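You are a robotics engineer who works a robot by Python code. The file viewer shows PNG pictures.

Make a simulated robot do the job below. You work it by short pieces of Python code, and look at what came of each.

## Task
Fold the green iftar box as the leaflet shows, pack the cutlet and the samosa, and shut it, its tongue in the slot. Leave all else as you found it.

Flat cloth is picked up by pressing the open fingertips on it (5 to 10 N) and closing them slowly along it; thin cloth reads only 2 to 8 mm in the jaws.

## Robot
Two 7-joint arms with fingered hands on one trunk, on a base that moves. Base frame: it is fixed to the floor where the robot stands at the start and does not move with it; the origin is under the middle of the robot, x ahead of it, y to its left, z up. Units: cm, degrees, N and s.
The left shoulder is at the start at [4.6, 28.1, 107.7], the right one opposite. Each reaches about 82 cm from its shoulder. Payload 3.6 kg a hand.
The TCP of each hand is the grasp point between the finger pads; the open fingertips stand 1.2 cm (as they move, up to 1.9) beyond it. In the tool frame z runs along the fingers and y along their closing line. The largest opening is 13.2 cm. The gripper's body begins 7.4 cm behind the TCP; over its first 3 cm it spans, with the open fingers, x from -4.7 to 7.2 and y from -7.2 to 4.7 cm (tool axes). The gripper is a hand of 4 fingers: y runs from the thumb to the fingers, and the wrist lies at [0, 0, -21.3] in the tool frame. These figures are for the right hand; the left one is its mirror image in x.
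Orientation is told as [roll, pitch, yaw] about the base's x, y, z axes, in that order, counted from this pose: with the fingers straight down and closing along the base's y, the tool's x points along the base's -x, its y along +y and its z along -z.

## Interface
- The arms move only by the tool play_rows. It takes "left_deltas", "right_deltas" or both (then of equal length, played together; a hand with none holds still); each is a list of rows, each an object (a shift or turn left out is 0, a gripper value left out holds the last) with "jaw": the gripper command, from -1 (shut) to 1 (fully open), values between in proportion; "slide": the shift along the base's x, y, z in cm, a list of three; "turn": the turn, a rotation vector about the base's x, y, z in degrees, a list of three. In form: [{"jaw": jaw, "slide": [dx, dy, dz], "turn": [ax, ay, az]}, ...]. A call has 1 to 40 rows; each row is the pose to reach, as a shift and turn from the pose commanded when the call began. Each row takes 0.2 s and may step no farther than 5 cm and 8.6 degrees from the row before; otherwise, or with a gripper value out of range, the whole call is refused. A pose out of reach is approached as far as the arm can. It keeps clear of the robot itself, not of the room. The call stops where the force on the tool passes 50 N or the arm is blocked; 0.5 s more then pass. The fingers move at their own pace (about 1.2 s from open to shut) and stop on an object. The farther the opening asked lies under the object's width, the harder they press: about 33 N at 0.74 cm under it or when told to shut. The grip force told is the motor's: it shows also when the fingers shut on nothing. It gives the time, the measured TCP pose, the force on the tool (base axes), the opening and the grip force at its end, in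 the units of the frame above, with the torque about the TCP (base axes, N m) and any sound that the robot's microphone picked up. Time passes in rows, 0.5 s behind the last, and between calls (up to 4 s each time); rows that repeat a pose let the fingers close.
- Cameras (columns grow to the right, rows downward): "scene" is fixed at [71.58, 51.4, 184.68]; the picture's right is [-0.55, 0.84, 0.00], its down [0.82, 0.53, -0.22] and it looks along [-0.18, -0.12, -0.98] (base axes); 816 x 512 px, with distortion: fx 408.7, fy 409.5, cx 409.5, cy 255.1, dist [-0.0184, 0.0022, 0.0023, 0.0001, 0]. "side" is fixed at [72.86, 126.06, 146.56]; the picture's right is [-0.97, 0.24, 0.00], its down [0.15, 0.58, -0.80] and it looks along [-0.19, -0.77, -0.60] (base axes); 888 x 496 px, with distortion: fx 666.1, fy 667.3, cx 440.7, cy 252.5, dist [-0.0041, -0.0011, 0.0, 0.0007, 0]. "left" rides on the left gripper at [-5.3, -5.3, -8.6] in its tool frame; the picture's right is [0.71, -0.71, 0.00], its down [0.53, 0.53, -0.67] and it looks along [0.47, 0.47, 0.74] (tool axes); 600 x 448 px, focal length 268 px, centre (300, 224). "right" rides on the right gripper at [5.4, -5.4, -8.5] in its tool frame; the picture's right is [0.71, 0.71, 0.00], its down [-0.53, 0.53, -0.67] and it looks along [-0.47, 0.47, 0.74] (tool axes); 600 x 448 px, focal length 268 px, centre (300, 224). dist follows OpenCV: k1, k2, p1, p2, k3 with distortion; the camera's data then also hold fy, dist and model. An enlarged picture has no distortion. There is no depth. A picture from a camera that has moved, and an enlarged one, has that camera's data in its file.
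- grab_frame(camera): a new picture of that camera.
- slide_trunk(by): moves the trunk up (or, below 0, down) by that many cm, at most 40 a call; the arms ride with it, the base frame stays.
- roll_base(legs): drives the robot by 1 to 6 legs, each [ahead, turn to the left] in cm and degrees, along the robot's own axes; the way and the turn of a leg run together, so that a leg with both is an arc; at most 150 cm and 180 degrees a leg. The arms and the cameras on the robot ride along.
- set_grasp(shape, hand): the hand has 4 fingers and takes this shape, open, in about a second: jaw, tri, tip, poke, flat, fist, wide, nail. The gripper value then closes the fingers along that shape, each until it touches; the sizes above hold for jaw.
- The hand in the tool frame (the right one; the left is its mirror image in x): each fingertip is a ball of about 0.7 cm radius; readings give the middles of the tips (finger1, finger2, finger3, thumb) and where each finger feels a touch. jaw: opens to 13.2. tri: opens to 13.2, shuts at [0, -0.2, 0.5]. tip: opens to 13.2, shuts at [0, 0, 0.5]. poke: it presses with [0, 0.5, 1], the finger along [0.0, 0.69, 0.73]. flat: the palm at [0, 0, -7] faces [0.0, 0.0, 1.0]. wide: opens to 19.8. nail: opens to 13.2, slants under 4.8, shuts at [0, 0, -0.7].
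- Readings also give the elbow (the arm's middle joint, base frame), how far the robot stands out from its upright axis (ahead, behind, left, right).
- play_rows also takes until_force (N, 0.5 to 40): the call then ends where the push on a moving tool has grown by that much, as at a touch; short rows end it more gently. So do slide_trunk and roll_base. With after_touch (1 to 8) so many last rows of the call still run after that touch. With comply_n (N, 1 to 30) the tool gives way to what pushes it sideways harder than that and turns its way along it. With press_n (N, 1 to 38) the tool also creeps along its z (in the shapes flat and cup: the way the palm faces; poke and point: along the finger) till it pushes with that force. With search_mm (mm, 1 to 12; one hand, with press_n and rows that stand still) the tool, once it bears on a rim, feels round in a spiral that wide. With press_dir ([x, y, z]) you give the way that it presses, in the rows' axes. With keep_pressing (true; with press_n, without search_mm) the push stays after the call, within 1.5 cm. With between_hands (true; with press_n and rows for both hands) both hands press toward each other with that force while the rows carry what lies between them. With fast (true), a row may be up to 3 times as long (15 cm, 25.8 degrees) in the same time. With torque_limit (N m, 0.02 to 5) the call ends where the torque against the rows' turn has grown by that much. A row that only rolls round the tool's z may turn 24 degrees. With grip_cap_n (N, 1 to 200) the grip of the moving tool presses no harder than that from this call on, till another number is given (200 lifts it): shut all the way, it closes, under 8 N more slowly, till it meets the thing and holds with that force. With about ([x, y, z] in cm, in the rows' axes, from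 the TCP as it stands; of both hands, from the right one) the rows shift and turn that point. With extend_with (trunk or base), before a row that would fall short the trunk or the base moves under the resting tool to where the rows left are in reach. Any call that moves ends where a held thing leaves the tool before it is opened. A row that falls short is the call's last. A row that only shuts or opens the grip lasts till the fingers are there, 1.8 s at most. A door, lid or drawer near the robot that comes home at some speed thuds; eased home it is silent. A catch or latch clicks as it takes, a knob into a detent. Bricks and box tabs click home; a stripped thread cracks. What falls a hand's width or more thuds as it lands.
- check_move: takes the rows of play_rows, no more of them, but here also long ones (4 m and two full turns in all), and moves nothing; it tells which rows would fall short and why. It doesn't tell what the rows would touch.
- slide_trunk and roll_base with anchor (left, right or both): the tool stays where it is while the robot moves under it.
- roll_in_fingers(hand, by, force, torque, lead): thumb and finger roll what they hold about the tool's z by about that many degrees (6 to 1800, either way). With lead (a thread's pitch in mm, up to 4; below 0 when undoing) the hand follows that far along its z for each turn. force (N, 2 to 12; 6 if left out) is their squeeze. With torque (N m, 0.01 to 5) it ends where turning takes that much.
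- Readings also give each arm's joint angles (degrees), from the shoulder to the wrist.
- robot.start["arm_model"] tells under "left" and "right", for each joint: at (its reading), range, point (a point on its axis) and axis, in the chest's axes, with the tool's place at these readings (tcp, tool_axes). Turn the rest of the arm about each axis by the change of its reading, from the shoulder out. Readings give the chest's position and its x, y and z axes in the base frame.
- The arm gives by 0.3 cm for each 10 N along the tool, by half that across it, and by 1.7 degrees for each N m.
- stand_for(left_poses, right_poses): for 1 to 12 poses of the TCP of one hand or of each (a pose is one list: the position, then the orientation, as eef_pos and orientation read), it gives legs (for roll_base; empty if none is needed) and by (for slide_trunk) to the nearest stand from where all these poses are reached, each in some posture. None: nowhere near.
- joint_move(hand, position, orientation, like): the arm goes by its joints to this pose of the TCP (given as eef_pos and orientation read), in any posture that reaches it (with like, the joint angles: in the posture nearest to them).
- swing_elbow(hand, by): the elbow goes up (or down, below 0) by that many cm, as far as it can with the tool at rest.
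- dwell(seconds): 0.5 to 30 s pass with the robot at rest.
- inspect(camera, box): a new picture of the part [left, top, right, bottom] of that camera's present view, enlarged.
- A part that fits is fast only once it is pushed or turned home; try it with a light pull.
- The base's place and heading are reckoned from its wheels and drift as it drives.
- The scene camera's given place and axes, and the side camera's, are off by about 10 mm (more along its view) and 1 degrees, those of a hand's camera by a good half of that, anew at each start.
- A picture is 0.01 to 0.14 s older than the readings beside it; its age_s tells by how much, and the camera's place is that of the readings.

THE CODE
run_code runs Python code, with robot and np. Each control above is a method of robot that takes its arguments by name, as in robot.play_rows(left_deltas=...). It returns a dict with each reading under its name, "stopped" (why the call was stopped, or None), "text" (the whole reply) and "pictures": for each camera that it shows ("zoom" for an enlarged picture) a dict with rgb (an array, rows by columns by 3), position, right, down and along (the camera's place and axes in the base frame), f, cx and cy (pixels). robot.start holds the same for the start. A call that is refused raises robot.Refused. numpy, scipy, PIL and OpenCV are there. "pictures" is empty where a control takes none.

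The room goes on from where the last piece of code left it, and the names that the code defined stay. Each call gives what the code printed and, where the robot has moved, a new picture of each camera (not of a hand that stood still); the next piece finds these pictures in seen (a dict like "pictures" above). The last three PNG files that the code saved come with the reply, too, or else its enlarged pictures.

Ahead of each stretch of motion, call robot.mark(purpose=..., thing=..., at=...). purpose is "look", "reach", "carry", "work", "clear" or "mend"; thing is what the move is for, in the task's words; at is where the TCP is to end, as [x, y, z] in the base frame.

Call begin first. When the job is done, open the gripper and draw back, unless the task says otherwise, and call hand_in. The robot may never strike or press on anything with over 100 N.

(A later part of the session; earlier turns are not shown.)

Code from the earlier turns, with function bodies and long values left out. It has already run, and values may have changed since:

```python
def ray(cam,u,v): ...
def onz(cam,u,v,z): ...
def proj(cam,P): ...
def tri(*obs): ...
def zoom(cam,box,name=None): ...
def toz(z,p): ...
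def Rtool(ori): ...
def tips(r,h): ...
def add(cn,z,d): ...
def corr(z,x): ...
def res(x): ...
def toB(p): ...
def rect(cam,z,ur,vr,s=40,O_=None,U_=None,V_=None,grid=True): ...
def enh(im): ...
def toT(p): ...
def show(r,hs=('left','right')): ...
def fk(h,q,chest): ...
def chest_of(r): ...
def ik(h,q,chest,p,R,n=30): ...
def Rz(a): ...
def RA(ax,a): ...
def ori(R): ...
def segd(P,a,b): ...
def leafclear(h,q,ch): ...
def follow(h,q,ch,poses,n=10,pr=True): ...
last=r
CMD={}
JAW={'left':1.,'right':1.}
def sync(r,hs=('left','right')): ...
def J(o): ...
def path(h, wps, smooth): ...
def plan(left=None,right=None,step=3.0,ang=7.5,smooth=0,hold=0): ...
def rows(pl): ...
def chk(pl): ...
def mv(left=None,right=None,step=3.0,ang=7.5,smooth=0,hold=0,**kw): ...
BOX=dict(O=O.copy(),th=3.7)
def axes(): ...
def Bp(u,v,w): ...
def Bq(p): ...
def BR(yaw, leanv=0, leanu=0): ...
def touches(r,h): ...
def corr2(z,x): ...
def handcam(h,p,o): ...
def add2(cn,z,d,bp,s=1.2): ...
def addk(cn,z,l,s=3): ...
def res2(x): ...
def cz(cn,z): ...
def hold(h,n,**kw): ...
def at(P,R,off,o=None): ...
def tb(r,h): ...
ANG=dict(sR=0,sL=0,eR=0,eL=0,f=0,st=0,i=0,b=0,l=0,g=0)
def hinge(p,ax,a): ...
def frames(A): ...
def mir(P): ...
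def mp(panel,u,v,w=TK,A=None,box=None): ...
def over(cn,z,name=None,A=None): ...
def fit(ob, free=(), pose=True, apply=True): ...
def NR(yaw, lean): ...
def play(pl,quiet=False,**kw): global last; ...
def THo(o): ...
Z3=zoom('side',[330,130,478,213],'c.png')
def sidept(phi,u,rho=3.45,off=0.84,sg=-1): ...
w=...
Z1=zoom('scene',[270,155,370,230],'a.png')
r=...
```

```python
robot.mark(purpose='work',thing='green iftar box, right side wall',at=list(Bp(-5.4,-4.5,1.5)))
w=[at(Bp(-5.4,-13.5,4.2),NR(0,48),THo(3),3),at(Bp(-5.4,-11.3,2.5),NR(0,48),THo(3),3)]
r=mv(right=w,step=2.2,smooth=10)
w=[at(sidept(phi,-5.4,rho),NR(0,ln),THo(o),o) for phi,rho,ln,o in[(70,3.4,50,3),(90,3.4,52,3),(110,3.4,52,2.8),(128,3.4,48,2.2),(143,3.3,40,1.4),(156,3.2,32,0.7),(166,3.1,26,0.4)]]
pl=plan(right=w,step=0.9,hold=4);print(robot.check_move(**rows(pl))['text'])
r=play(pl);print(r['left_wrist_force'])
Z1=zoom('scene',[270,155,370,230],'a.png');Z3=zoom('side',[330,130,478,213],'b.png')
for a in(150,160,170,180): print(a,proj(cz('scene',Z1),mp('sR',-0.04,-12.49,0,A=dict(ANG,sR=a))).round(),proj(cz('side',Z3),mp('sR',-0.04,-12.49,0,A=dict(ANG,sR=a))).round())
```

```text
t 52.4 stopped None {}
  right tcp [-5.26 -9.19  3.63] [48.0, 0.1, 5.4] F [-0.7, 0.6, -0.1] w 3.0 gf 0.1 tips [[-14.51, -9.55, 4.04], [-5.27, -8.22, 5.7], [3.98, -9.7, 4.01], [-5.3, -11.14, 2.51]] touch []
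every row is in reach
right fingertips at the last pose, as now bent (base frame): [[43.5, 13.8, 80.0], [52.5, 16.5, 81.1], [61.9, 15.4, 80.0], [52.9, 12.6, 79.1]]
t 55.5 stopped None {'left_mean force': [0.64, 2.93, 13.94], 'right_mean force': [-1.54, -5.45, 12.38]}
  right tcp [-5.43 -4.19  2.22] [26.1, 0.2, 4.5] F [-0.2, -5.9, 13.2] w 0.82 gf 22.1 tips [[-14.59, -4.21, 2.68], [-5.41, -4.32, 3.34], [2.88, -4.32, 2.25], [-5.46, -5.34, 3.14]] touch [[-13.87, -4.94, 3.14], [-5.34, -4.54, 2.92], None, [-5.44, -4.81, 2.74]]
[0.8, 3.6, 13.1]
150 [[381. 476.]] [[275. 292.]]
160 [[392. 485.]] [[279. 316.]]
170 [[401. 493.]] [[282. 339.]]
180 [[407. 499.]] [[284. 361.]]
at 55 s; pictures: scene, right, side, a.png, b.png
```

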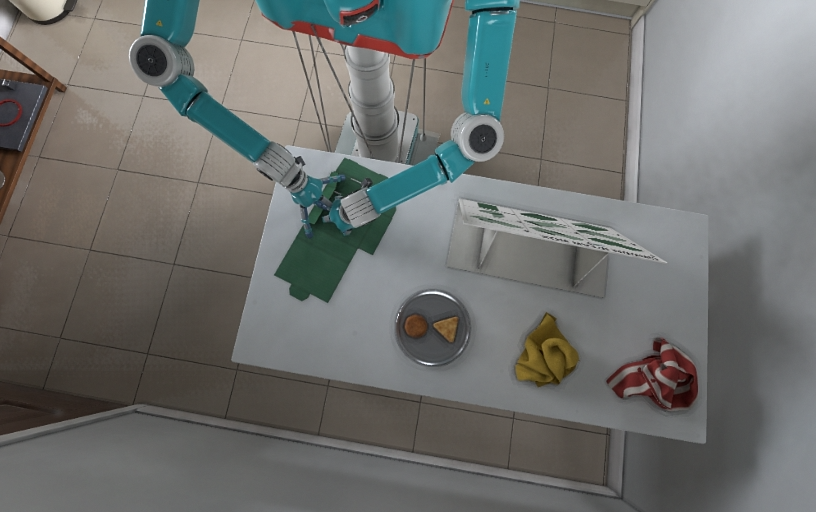

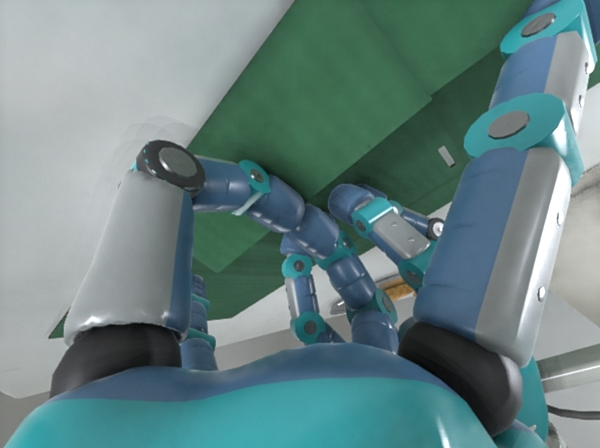

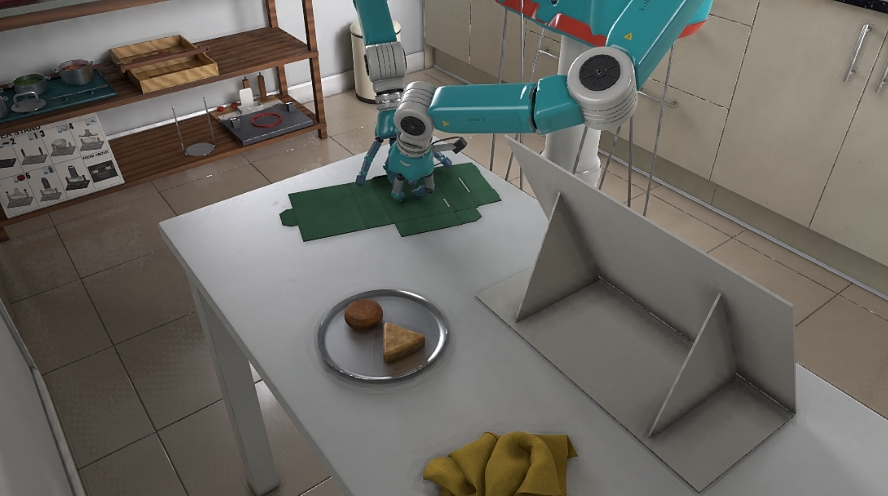

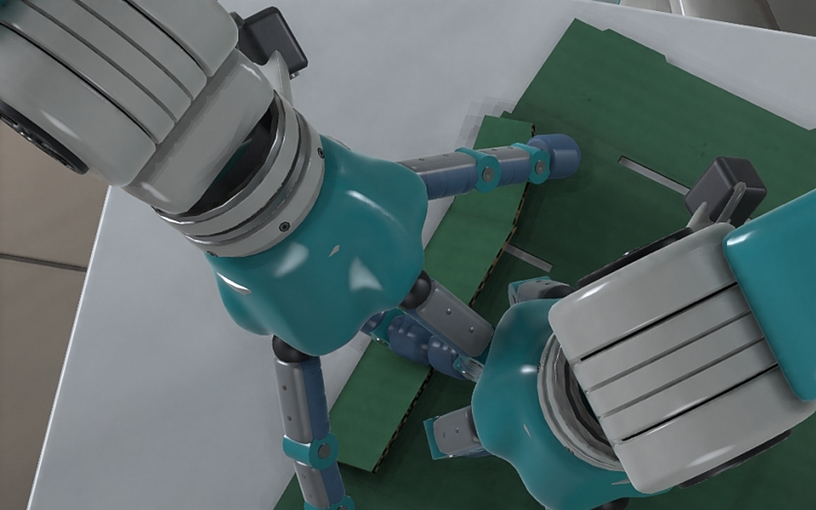

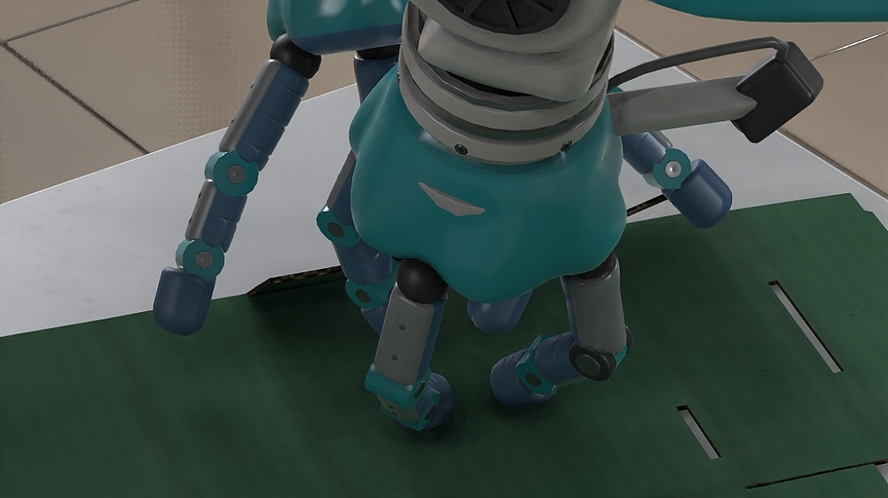

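```python
robot.mark(purpose='clear',thing='green iftar box, right side wall',at=list(Bp(-4,-15,12)))
sync(last,('right',));CMD['right']=(at(sidept(166,-5.4,3.1),NR(0,26),THo(0.4))[0],NR(0,26))
w=[at(Bp(-5.4,-6.0,3.4),NR(0,34),THo(0.6),0.6),at(Bp(-5.4,-7.6,4.6),NR(0,40),THo(1.2),1.2),at(Bp(-5.4,-10.3,5.4),NR(0,40),THo(2),2),(Bp(-4,-14,12),BR(25,-26,5),3)]
r=mv(right=w,step=1.5,smooth=8)
Z2=zoom('scene',[270,155,370,230],'b.png')
for a in(60,70,80,90): print(a,proj(cz('scene',Z1),mp('sR',-0.04,-12.49,A=dict(ANG,sR=a))).round(),proj(cz('scene',Z1),mp('sR',-11.46,-12.49,A=dict(ANG,sR=a))).round())
```

```text
t 58.0 stopped None {}
  right tcp [ -3.97 -14.16  11.93] [25.9, -6.2, 28.9] F [-0.5, 0.1, -0.6] w 2.95 gf 0.2 tips [[-12.54, -18.18, 11.59], [-4.76, -12.71, 13.51], [4.85, -10.84, 13.77], [-3.01, -16.25, 11.63]] touch []
60 [[239. 398.]] [[385. 151.]]
70 [[253. 403.]] [[399. 155.]]
80 [[268. 411.]] [[415. 162.]]
90 [[286. 419.]] [[432. 170.]]
at 58 s; pictures: scene, right, side, b.png
```

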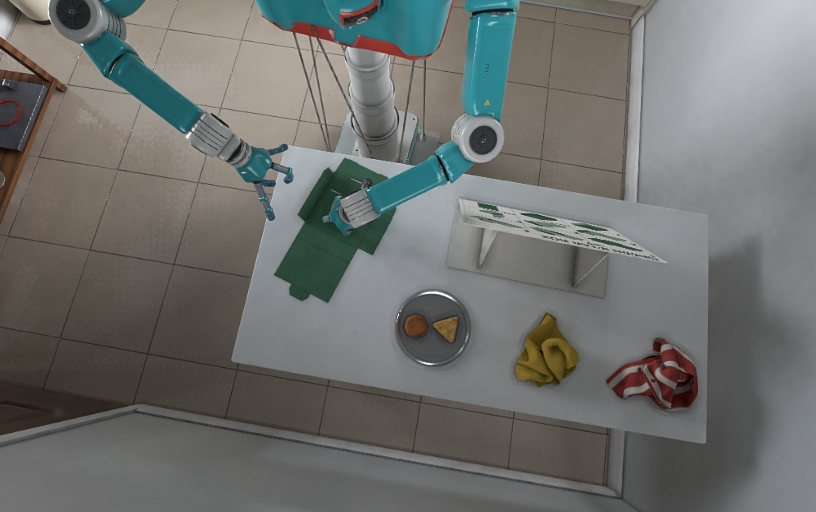

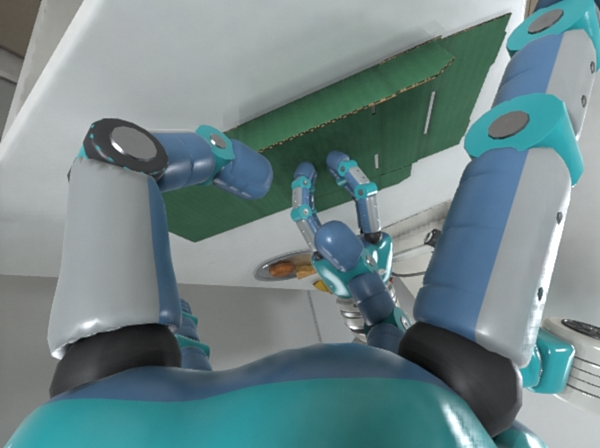

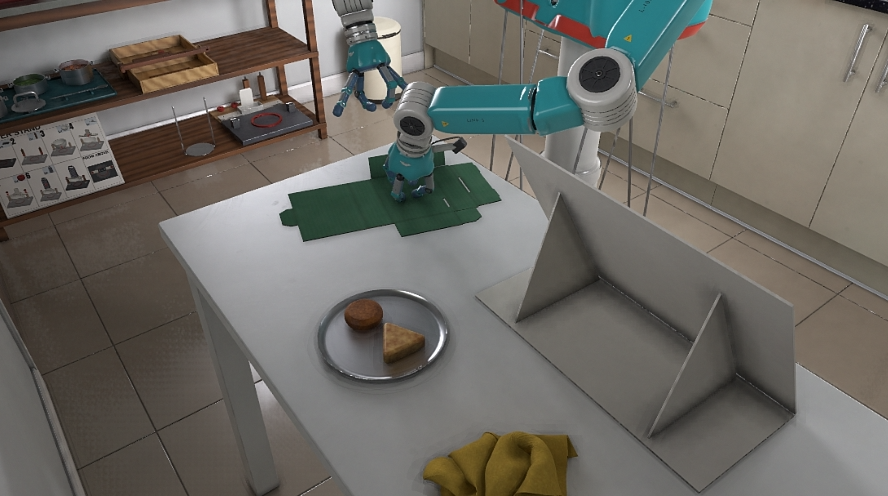

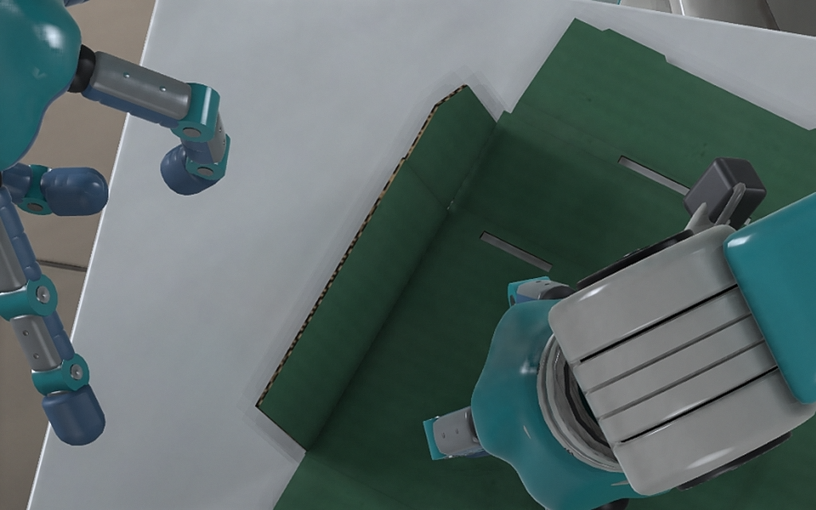

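```python
ANG['sR']=73.5
def tipoff(h,o,R,su,sv,z=0.5):
    # tool offset of the jaw tip lying towards (su,sv) in box axes
    Rr=o/2+0.67;U,V=axes();c=[np.array(x) for x in([Rr,0,z],[0,Rr,z],[-Rr,0,z],[0,-Rr,z])]
    return max(c,key=lambda x:(R@(x*[1,1,0]))@(su*U+sv*V))
def a2o(a): return 2*(a*2**.5-0.67)
RH=BR(135,14,-3);o1=a2o(3.2);o2=a2o(2.42)
P1=at(Bp(-4.2,-4.2,1.1),RH,tipoff('right',o1,RH,-1,1),o1);print(Bq(P1[0]),o1,o2)
ch=chest_of(last)
for dz in(0,-5,-8):
    c2=(ch[0]+[0,0,dz],ch[1]);print(dz)
    follow('right',last['right_joint angles'],c2,[(P1[0]+[0,0,6],BR(80,5)),(P1[0],RH)])
    follow('left',last['left_joint angles'],c2,[(Bp(-4.5,12.7,1.6),BR(-135,15)),(Bp(-4.5,10.5,4.5),BR(-135,40)),(Bp(-4.5,5.3,4.3),BR(-135,48)),(Bp(-14.5,9.5,3),BR(-135,15,-20)),(Bp(-14.5,-9.5,3),BR(-135,0,-30)),(Bp(-21,3,1.5),BR(-135,0,-15)),(Bp(-15,3,6),BR(-135,0,-45)),(Bp(-11.5,7.7,3),BR(-135,5,-5))])
```

```text
[-1.05063601 -7.16369861  2.52407761] 7.71096679918781 5.50479364188578
0
  right [57.3 12.3 86.5] err 0.0 q [ 80.  12. -94.  61.  89. -72. -92.] elb [ 51. -12. 119.] leaf [62.5 36.9 36.9]
  right [57.3 12.3 80.5] err 0.0 q [  76.   -3.  -99.   39.   86.  -74. -153.] elb [ 46.  -6. 114.] leaf [56.1 33.2 33.2]
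  left [52.  31.8 79.6] err 0.0 q [ 48.  33. -60.  70.  74. -70. -19.] elb [ 25.  47. 108.] leaf [17.1  7.6 13.7]
  left [52.2 29.6 82.5] err 0.0 q [ 42.  33. -47.  64.  94. -70. -39.] elb [ 23.  47. 106.] leaf [18.2  3.6  9.6]
  left [52.7 24.4 82.3] err 0.0 q [ 41.  27. -45.  61.  98. -69. -42.] elb [ 24.  44. 104.] leaf [18.3  3.8  9.8]
  left [42.4 27.6 81. ] err 0.0 q [ 27.  46. -58. 113.  39. -62.   8.] elb [ 13.  51. 104.] leaf [19.   6.1 10.3]
  left [44.2  8.7 81. ] err 0.0 q [ 33.   9. -74. 100.   4. -88.  28.] elb [22. 34. 98.] leaf [20.2 16.7 17.6]
  left [36.5 20.5 79.5] err 0.0 q [ 26.  30. -67. 117.  21. -90.  21.] elb [ 16.  44. 100.] leaf [20.5 20.5 23.5]
  left [42.5 21.1 84. ] err 0.0 q [ 24.  32. -72. 121. -11. -79.  28.] elb [14. 45. 99.] leaf [22.4 21.3 23.6]
  left [45.5 26.1 81. ] err 0.0 q [ 39.  33. -59.  97.  49. -82.   6.] elb [ 22.  47. 105.] leaf [19.2 14.4 19.9]
-5
  right [57.3 12.3 86.5] err 0.0 q [ 85.  16. -92.  67.  91. -76. -90.] elb [ 52. -13. 117.] leaf [63.1 36.9 36.9]
  right [57.3 12.3 80.5] err 0.0 q [  81.    4.  -97.   51.   88.  -78. -148.] elb [ 49.  -8. 113.] leaf [57.5 33.2 33.2]
  left [52.  31.8 79.6] err 0.0 q [ 51.  37. -58.  78.  75. -75. -14.] elb [ 25.  48. 105.] leaf [14.6  6.6 13.7]
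  left [52.2 29.6 82.5] err 0.0 q [ 44.  37. -46.  73.  95. -73. -31.] elb [ 23.  49. 103.] leaf [16.2  2.8  9.6]
  left [52.7 24.4 82.3] err 0.0 q [ 42.  31. -45.  71.  98. -70. -33.] elb [ 23.  46. 101.] leaf [16.1  3.   9.8]
  left [42.4 27.6 81. ] err 0.0 q [ 31.  49. -56. 120.  44. -67.  12.] elb [ 14.  53. 102.] leaf [16.8  5.1 10.3]
  left [44.2  8.7 81. ] err 0.0 q [ 41.  11. -75. 108.  12. -96.  33.] elb [25. 35. 96.] leaf [16.  15.8 17.6]
  left [36.5 20.5 79.5] err 0.0 q [ 34.  33. -68. 124.  28. -95.  27.] elb [19. 46. 97.] leaf [16.  16.  23.5]
  left [42.5 21.1 84. ] err 0.0 q [ 33.  35. -74. 129.  -4. -88.  32.] elb [18. 47. 97.] leaf [18.1 18.1 23.6]
  left [45.5 26.1 81. ] err 0.0 q [ 45.  37. -59. 104.  55. -85.  10.] elb [ 23.  48. 102.] leaf [16.5 12.9 19.9]
-8
  right [57.3 12.3 86.5] err 0.0 q [ 88.  18. -90.  70.  93. -78. -89.] elb [ 52. -13. 116.] leaf [63.4 36.9 36.9]
  right [57.3 12.3 80.5] err 0.0 q [  84.    7.  -96.   56.   89.  -80. -146.] elb [ 50.  -9. 112.] leaf [58.1 33.2 33.2]
  left [52.  31.8 79.6] err 0.0 q [ 52.  39. -57.  82.  77. -77. -12.] elb [ 25.  49. 103.] leaf [13.1  6.  13.7]
  left [52.2 29.6 82.5] err 0.0 q [ 45.  39. -45.  77.  96. -74. -28.] elb [ 23.  50. 101.] leaf [14.9  2.3  9.6]
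  left [52.7 24.4 82.3] err 0.0 q [ 43.  34. -44.  76.  98. -71. -29.] elb [23. 47. 99.] leaf [14.8  2.5  9.8]
  left [42.4 27.6 81. ] err 0.0 q [ 34.  51. -55. 124.  47. -70.  14.] elb [ 15.  54. 100.] leaf [15.4  4.5 10.3]
  left [44.2  8.7 81. ] err 0.0 q [ 47.  12. -76. 111.  18. -99.  38.] elb [28. 36. 96.] leaf [13.6 13.6 17.6]
  left [36.5 20.5 79.5] err 0.0 q [ 39.  34. -69. 128.  34. -98.  32.] elb [21. 47. 96.] leaf [13.6 13.6 23.5]
  left [42.5 21.1 84. ] err 0.0 q [ 39.  36. -76. 133.   1. -93.  35.] elb [20. 48. 96.] leaf [15.6 15.6 23.6]
  left [45.5 26.1 81. ] err 0.0 q [ 48.  39. -59. 107.  59. -87.  13.] elb [ 24.  49. 101.] leaf [15.  12.  19.9]
at 58 s; pictures: none, as the robot has not moved
```

```python
sync(last,('left',));p,R=CMD['left'];p=p-[0,0,0.35];CMD['left']=(p,R)
robot.mark(purpose='carry',thing='green iftar box blank, away from the leaflet',at=list(p+[1,-4.5,0]))
pl={'left':[(p+np.array([1,-4.5,0])*s+[0,0,0.2],R,JAW['left']) for s in(0,0.1,0.3,0.55,0.8,1,1)]}
r=play(pl,press_n=5,press_dir=[0,0,-1])
BOX['O']=BOX['O']+[1,-4.3,0]
RL=BR(-135,15);p,R=CMD['left']
robot.mark(purpose='reach',thing='green iftar box, left side wall',at=list(Bp(-4.5,12.7,1.6)))
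pl=plan(left=[(p+[0,0.5,2.5],R),at(Bp(-4.5,14,3),RL,tipoff('left',2.5,RL,-1,1)*0+RL.T@(axes()[1]*1.3+[0,0,-0.83]))],step=2.2,smooth=10);chk(pl)
r=play(pl);print(leafclear('left',r['left_joint angles'],chest_of(r)))
robot.mark(purpose='reach',thing='green iftar box floor, to hold it',at=list(Bp(-1.1,-7.2,2.5)))
r=robot.set_grasp(shape='jaw',hand='right');last=r;JAW['right']=1.;sync(r,('right',))
Z1=zoom('scene',[250,145,395,305],'a.png');Z3=zoom('side',[255,130,505,245],'b.png')
```

```text
t 59.9 stopped None {}
  left tcp [-4.55 -4.59  2.17] [17.7, -16.8, -134.3] F [-1.0, 1.5, 3.4] w 2.29 gf 0.1 tips [[-5.95, -5.93, 2.24], [-3.29, -6.09, 2.3], [-3.08, -3.59, 0.99], [-5.86, -3.46, 1.01]] touch [None, None, None, [-5.72, -3.34, 0.16]]
rows 7 every row is in reach
left fingertips at the last pose, as now bent (base frame): [[51.9, 25.9, 81.6], [54.6, 26.2, 81.6], [54.4, 28.8, 80.8], [51.6, 28.5, 80.8]]
left model q [ 51.  30. -60.  73.  72. -72. -12.] elb [ 27.  45. 108.] leaf [16.6 10.3 17.7] err 0.0
t 61.8 stopped None {}
  left tcp [-4.43 12.79  3.76] [10.6, -10.7, -130.2] F [0.5, 0.5, 0.3] w 2.45 gf 0.2 tips [[-5.76, 11.39, 3.61], [-3.1, 11.34, 3.65], [-3.01, 14.02, 2.75], [-5.8, 14.01, 2.97]] touch []
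[17.2, 10.3, 17.6]
at 63 s; pictures: scene, right, left, side, a.png, b.png
```

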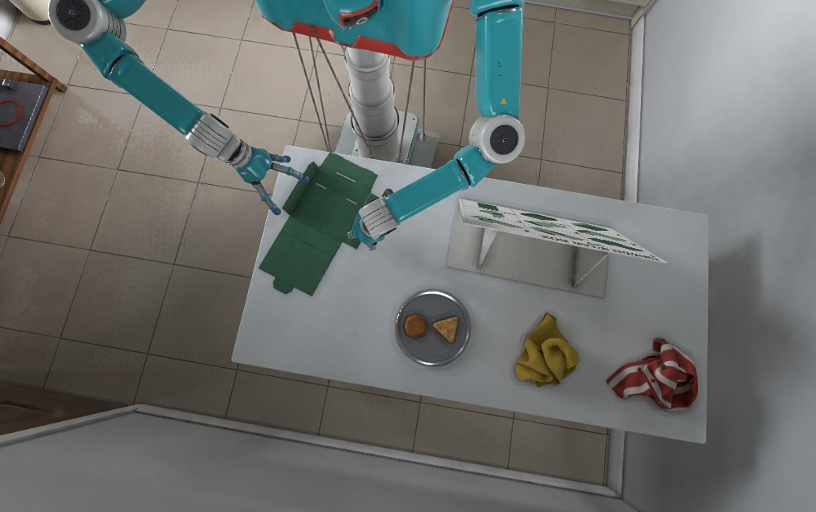

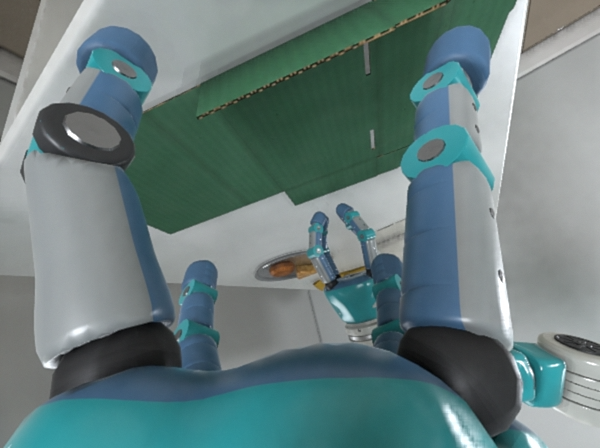

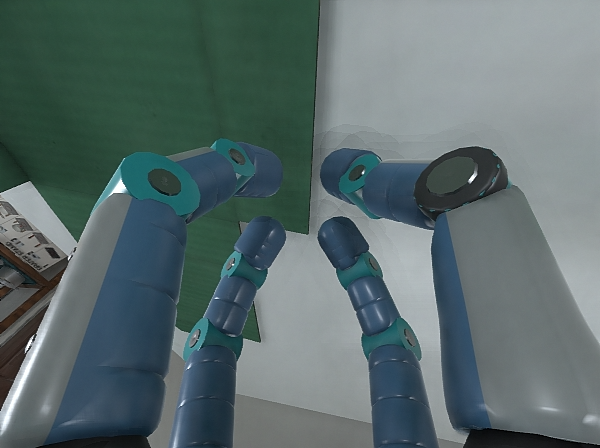

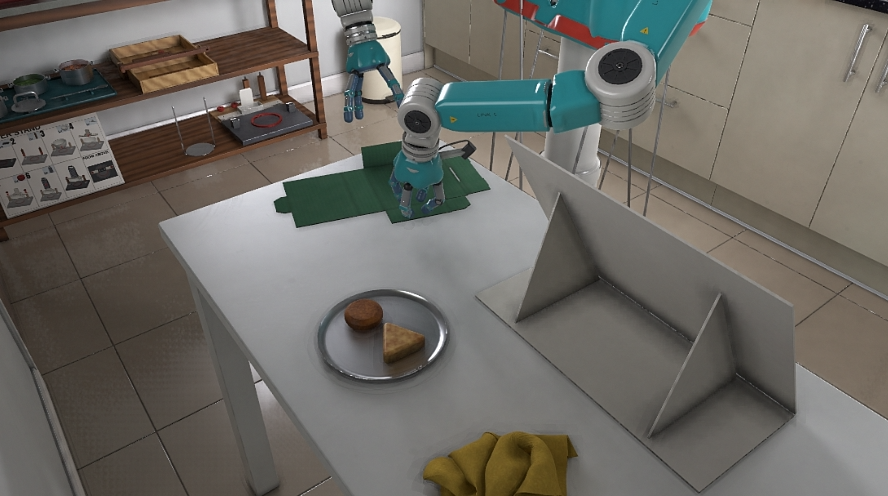

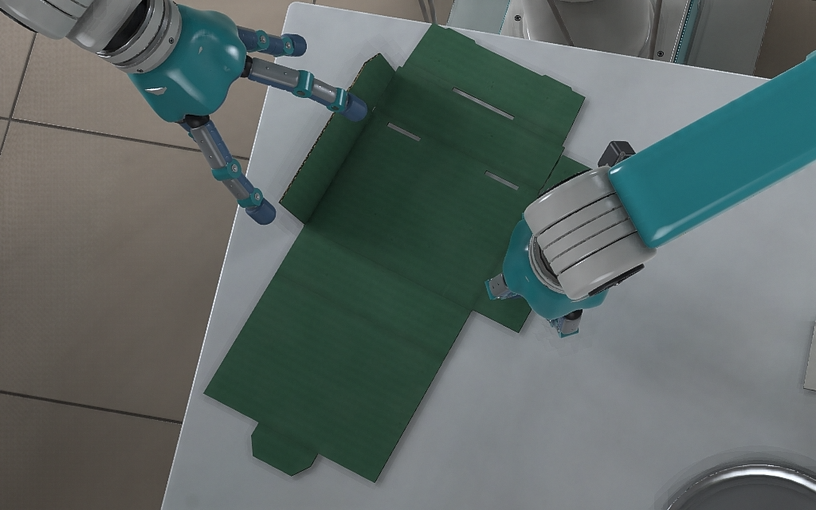

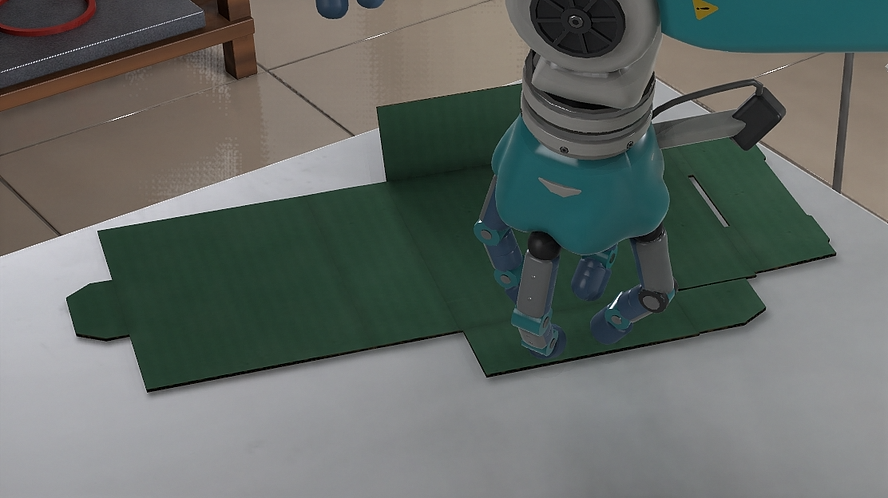

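```python
fit([('scene',Z1,dict(lR=(203,393),lL=(376,483),sLb=(519,332),iR=(432,24),iL=(585,98),bLb=(472,310),bRb=(304,225),sRb=(280,203),slR1=(389,123),slL2=(516,190))),
 ('side',Z3,dict(lR=(98,230),lL=(147,390),sLb=(487,375),iL=(836,253),sRb=(377,106),bRb=(386,181),bLb=(463,331))),
 ('left',last['pictures'].get('left',seen['left']) if False else zoom('left',[0,0,600,448]),dict(sLb=(309,235),bLb=(240,221),lL=(260,342)))],free=('sR',))
RH=BR(135,14,-3)
P1=at(Bp(-4.2,-4.3,1.1),RH,tipoff('right',o1,RH,-1,1),o1)
pl=plan(right=[(P1[0]+[-1,-2,6.5],BR(85,0,0),o1),(P1[0]+[0,-0.2,3.5],BR(130,12,-3),o1),(P1[0]+[0,0,1.2],RH,o1)],smooth=8);chk(pl)
r=play(pl);print(r['right_fingertips'],r['right_joint angles'])
```

```text
pose [58.57 15.1 ] 5.12 {'sR': 73.9} res [ 0.05  0.01 -0.14 -0.03 -0.11  0.06  0.07 -0.08 -0.01 -0.05  0.05  0.
 -0.01 -0.02 -0.02  0.01 -0.01 -0.07  0.05  0.03 -0.05  0.05 -0.03 -0.
 -0.07 -0.   -0.03  0.03 -0.01  0.08 -0.06  0.   -0.03 -0.02  0.   -0.18
  0.03 -0.15  0.17 -0.18]
rows 16 every row is in reach
right fingertips at the last pose, as now bent (base frame): [[63.3, 3.3, 82.4], [53.5, 2.3, 82.1], [52.4, 12.1, 79.7], [62.6, 12.9, 80.3]]
right model q [  78.   10. -101.   59.   85.  -73. -145.] elb [ 50. -12. 117.] leaf [61.8 37.8 37.8] err 0.01
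t 67.0 stopped None {}
  right tcp [-1.12 -7.41  3.87] [7.9, 11.9, 141.1] F [0.5, -0.3, 0.0] w 7.63 gf 0.1 tips [[2.09, -10.6, 4.34], [-4.28, -10.71, 4.0], [-4.28, -4.55, 2.45], [2.14, -4.45, 2.81]] touch []
[[4.53, -0.01, 0.48], [0.05, 4.54, 0.51], [-4.46, 0.06, 0.52], [0.06, -4.51, 0.48]] [77.4, 10.6, -100.3, 59.3, 84.3, -73.4, -145.2]
at 67 s; pictures: scene, right, side, 113_zoom.png
```

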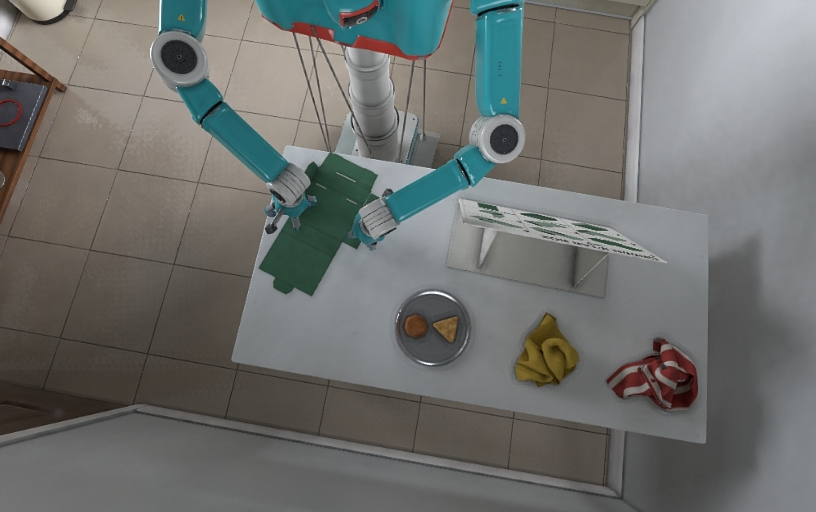

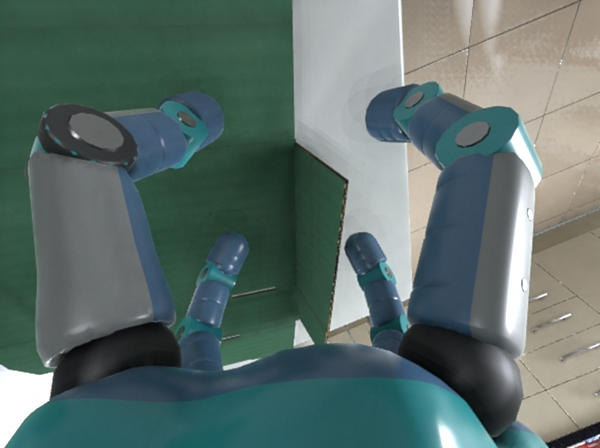

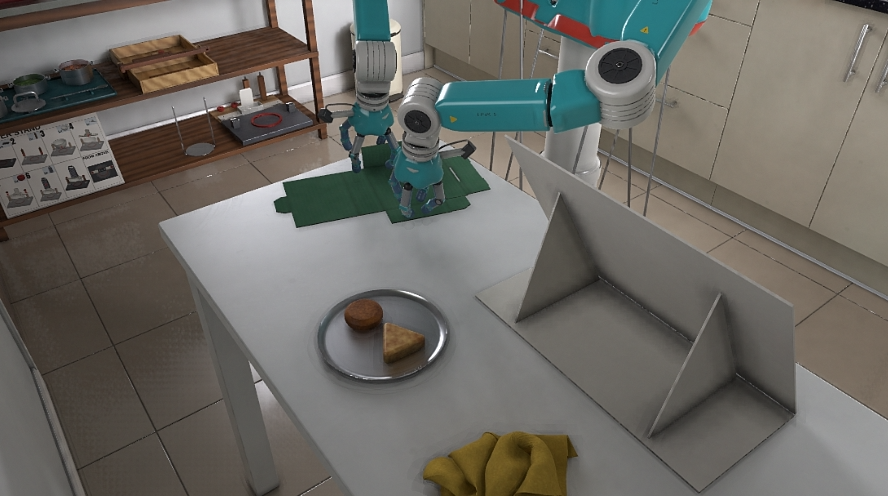

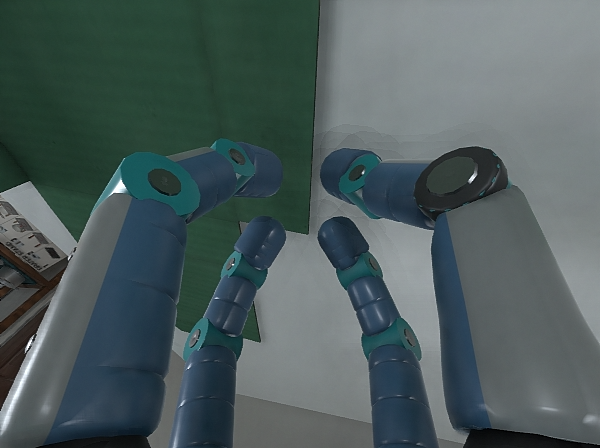

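```python
p,R=CMD['right']
r=mv(right=[(p+axes()[1]*0.15+[0,0,-2.2],R)],step=0.35,until_force=3)
robot.mark(purpose='work',thing='green iftar box, hold floor down and right wall upright',at=list(Bp(-1.9,-6.5,2.2)))
p,R=CMD['right'];c=p+R@tipoff('right',o1,R,-1,1);o2=5.3
ps=[(c-R@tipoff('right',o,R,-1,1),R,J(o)) for o in(7.2,6.7,6.2,5.7,o2,o2,o2)]
r=play({'right':ps},press_n=5,press_dir=[0,0,-1])
r=hold('right',16)
Z1=zoom('scene',[255,150,385,260]);over('scene',Z1,'a.png',dict(ANG,sR=90));over('right',seen['right'] if False else zoom('right',[0,0,600,448]),'b.png',dict(ANG,sR=90));over('left',zoom('left',[0,0,600,448]),'c.png',dict(ANG,sR=90));
```

```text
t 68.8 stopped stopped in row 7 (right hand): the force on the tool changed by as much as was asked; the commanded pose now lies on the row's line, as far along as the tool got {}
  right tcp [-1.17 -7.37  2.54] [7.9, 11.8, 141.1] F [-0.9, -0.6, 1.3] w 7.63 gf 0.1 tips [[2.05, -10.56, 3.0], [-4.33, -10.67, 2.67], [-4.33, -4.5, 1.13], [2.09, -4.4, 1.48]] touch [None, None, [-4.03, -4.3, 0.22], None]
t 70.7 stopped None {'left_mean force': [-0.06, -0.16, -0.17], 'right_mean force': [0.44, -1.09, 5.32]}
  right tcp [-1.95 -6.5   2.04] [7.8, 11.9, 141.1] F [0.8, -1.8, 6.9] w 5.19 gf 0.1 tips [[0.47, -9.03, 2.27], [-4.34, -9.05, 2.08], [-3.95, -4.6, 0.93], [0.4, -4.36, 1.01]] touch [None, None, [-3.64, -4.52, 0.21], [0.41, -4.04, 0.25]]
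t 72.0 stopped None {'left_mean force': [-0.02, 0.03, 0.05], 'right_mean force': [-0.44, -4.06, 14.71]}
  right tcp [-1.92 -6.51  1.99] [7.7, 11.6, 141.4] F [-0.2, -4.8, 19.1] w 5.26 gf 0.1 tips [[0.52, -9.03, 2.2], [-4.3, -9.08, 2.02], [-4.02, -4.55, 1.01], [0.44, -4.3, 1.1]] touch [None, None, [-3.61, -4.52, 0.17], [0.37, -4.14, 0.27]]
at 72 s; pictures: scene, right, side, a.png, b.png, c.png
```

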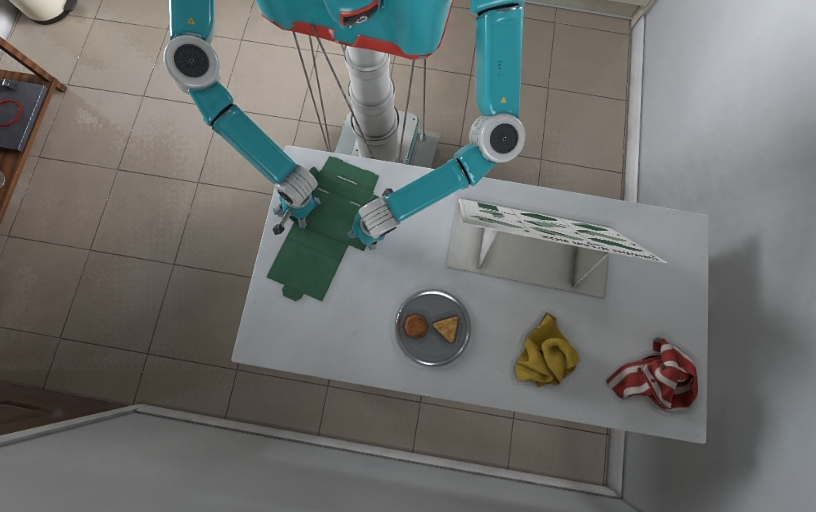

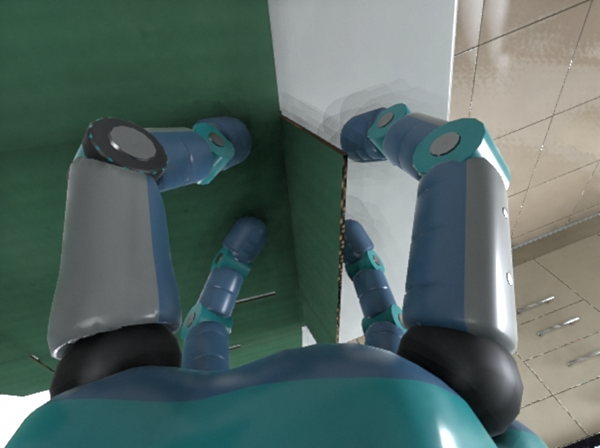

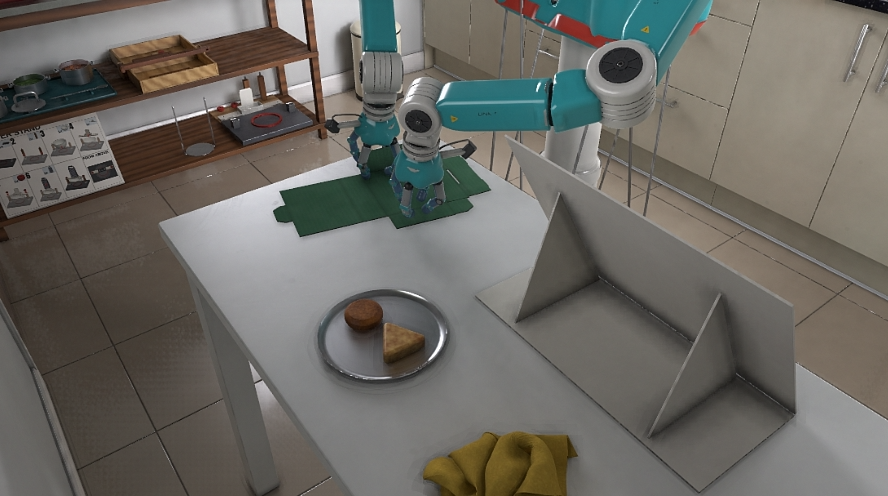

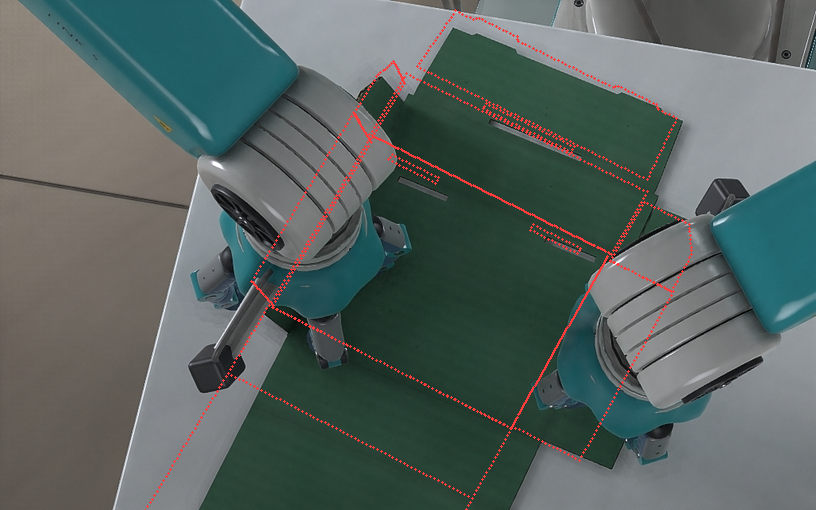

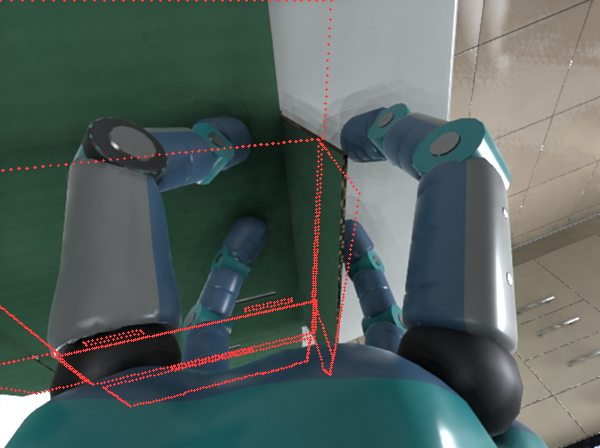

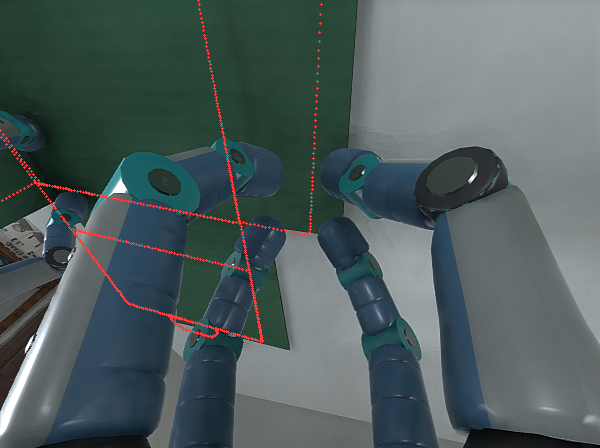

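```python
ZR=zoom('right',[0,0,600,448]);ZL=zoom('left',[0,0,600,448]);Z3=zoom('side',[255,130,505,245],'b.png');Z2=zoom('scene',[250,145,395,305],'a.png')
fit([('scene',Z1,dict(iR=(453,28),iL=(683,121),bRb=(287,332),bLb=(539,442),sLb=(612,469),slR1=(400,178),ts1=(490,121))),('right',ZR,dict(bRb=(281,116),sRb=(345,154))),('left',ZL,dict(lL=(290,349)))],free=('sR',))
print(Bq(tips(last,'right')).round(2),Bq(tips(last,'left')).round(2))
```

```text
pose [58.96 17.05] 9.09 {'sR': 71.7} res [-0.01  0.05 -0.07  0.08 -0.01  0.13  0.17 -0.04 -0.12  0.05 -0.02 -0.07
  0.02 -0.08 -0.02  0.04  0.03  0.12  0.02  0.03]
[[ -0.8  -10.9    2.2 ]
 [ -5.61 -10.62   2.02]
 [ -5.02  -6.12   1.01]
 [ -0.55  -6.17   1.1 ]] [[-5.66  9.91  3.74]
 [-3.    9.69  3.79]
 [-2.74 12.36  2.89]
 [-5.53 12.53  3.09]]
at 72 s; pictures: b.png, a.png
```

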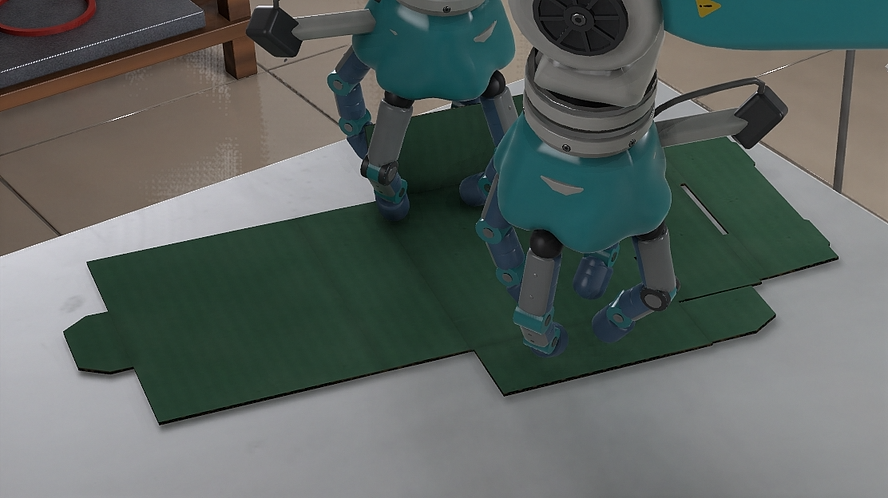

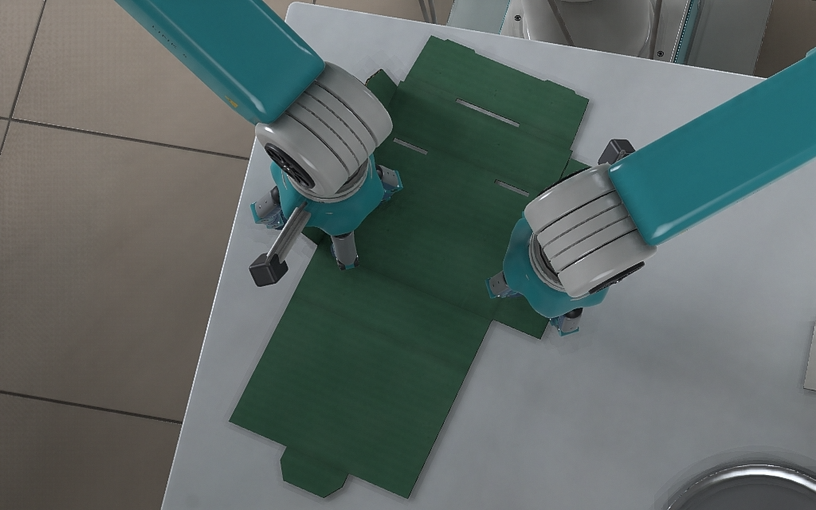

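```python
BOX.update(O=np.array([58.57,15.1,0]),th=5.12);U,V=axes()
RL=BR(-135,15);LO=RL.T@(V*1.3+[0,0,-0.83])   # middle of the two outer tips
robot.mark(purpose='mend',thing='green iftar box, back against the holding fingers',at=list(at(Bp(-4,13.3,0.85),RL,LO)[0]))
sync(last,('right',));pr,Rr=CMD['right']
r=mv(left=[at(Bp(-4,15.5,2.4),RL,LO),at(Bp(-4,15.5,1.5),RL,LO)],right=[(pr+[0,0,0.5],Rr),(pr+[0,0,0.8],Rr)],step=1.2)
p,R=CMD['left'];r=mv(left=[(p+[0,0,-1.2],R)],step=0.15,until_force=1.5)
p,R=CMD['left'];v0=Bq(tips(r,'left'))[2:,1].mean()
r=play({'left':[(p-V*(v0-13.3)*s,R,JAW['left']) for s in(0.15,0.35,0.55,0.75,0.9,1,1)]},press_n=1.5,press_dir=[0,0,-1])
ZR=zoom('right',[0,0,600,448],'a.png');ZL=zoom('left',[0,0,600,448],'b.png');Z2=zoom('scene',[250,145,395,305],'c.png')
```

```text
t 72.9 stopped None {}
  left tcp [-4.12 14.11  2.4 ] [10.7, -10.6, -130.6] F [1.0, -0.4, -0.2] w 2.45 gf 0.1 tips [[-5.45, 12.72, 2.25], [-2.79, 12.66, 2.29], [-2.7, 15.35, 1.4], [-5.49, 15.34, 1.61]] touch []
  right tcp [-2.01 -6.37  2.44] [7.7, 11.8, 140.9] F [1.7, -1.9, 10.1] w 5.5 gf 0.2 tips [[0.4, -8.9, 2.66], [-4.41, -8.91, 2.47], [-4.7, -3.85, 0.96], [0.44, -4.12, 1.53]] touch [None, None, [-4.43, -3.62, 0.23], None]
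t 74.8 stopped stopped in row 7 (left hand): the force on the tool changed by as much as was asked; the commanded pose now lies on the row's line, as far along as the tool got {}
  left tcp [-3.91 14.18  1.69] [10.8, -10.7, -130.7] F [0.3, -0.1, 2.1] w 2.47 gf 0.0 tips [[-5.25, 12.78, 1.54], [-2.58, 12.72, 1.59], [-2.54, 15.31, 0.89], [-5.28, 15.4, 0.89]] touch [None, None, [-2.42, 14.81, 0.15], None]
t 76.7 stopped None {}
  left tcp [-3.98 12.14  1.69] [10.7, -10.6, -130.6] F [-0.1, 1.5, 3.7] w 2.47 gf 0.1 tips [[-5.32, 10.75, 1.54], [-2.65, 10.69, 1.58], [-2.62, 13.29, 0.9], [-5.35, 13.37, 0.9]] touch [None, None, [-2.63, 12.96, 0.23], None]
at 77 s; pictures: scene, right, left, side, a.png, b.png, c.png
```

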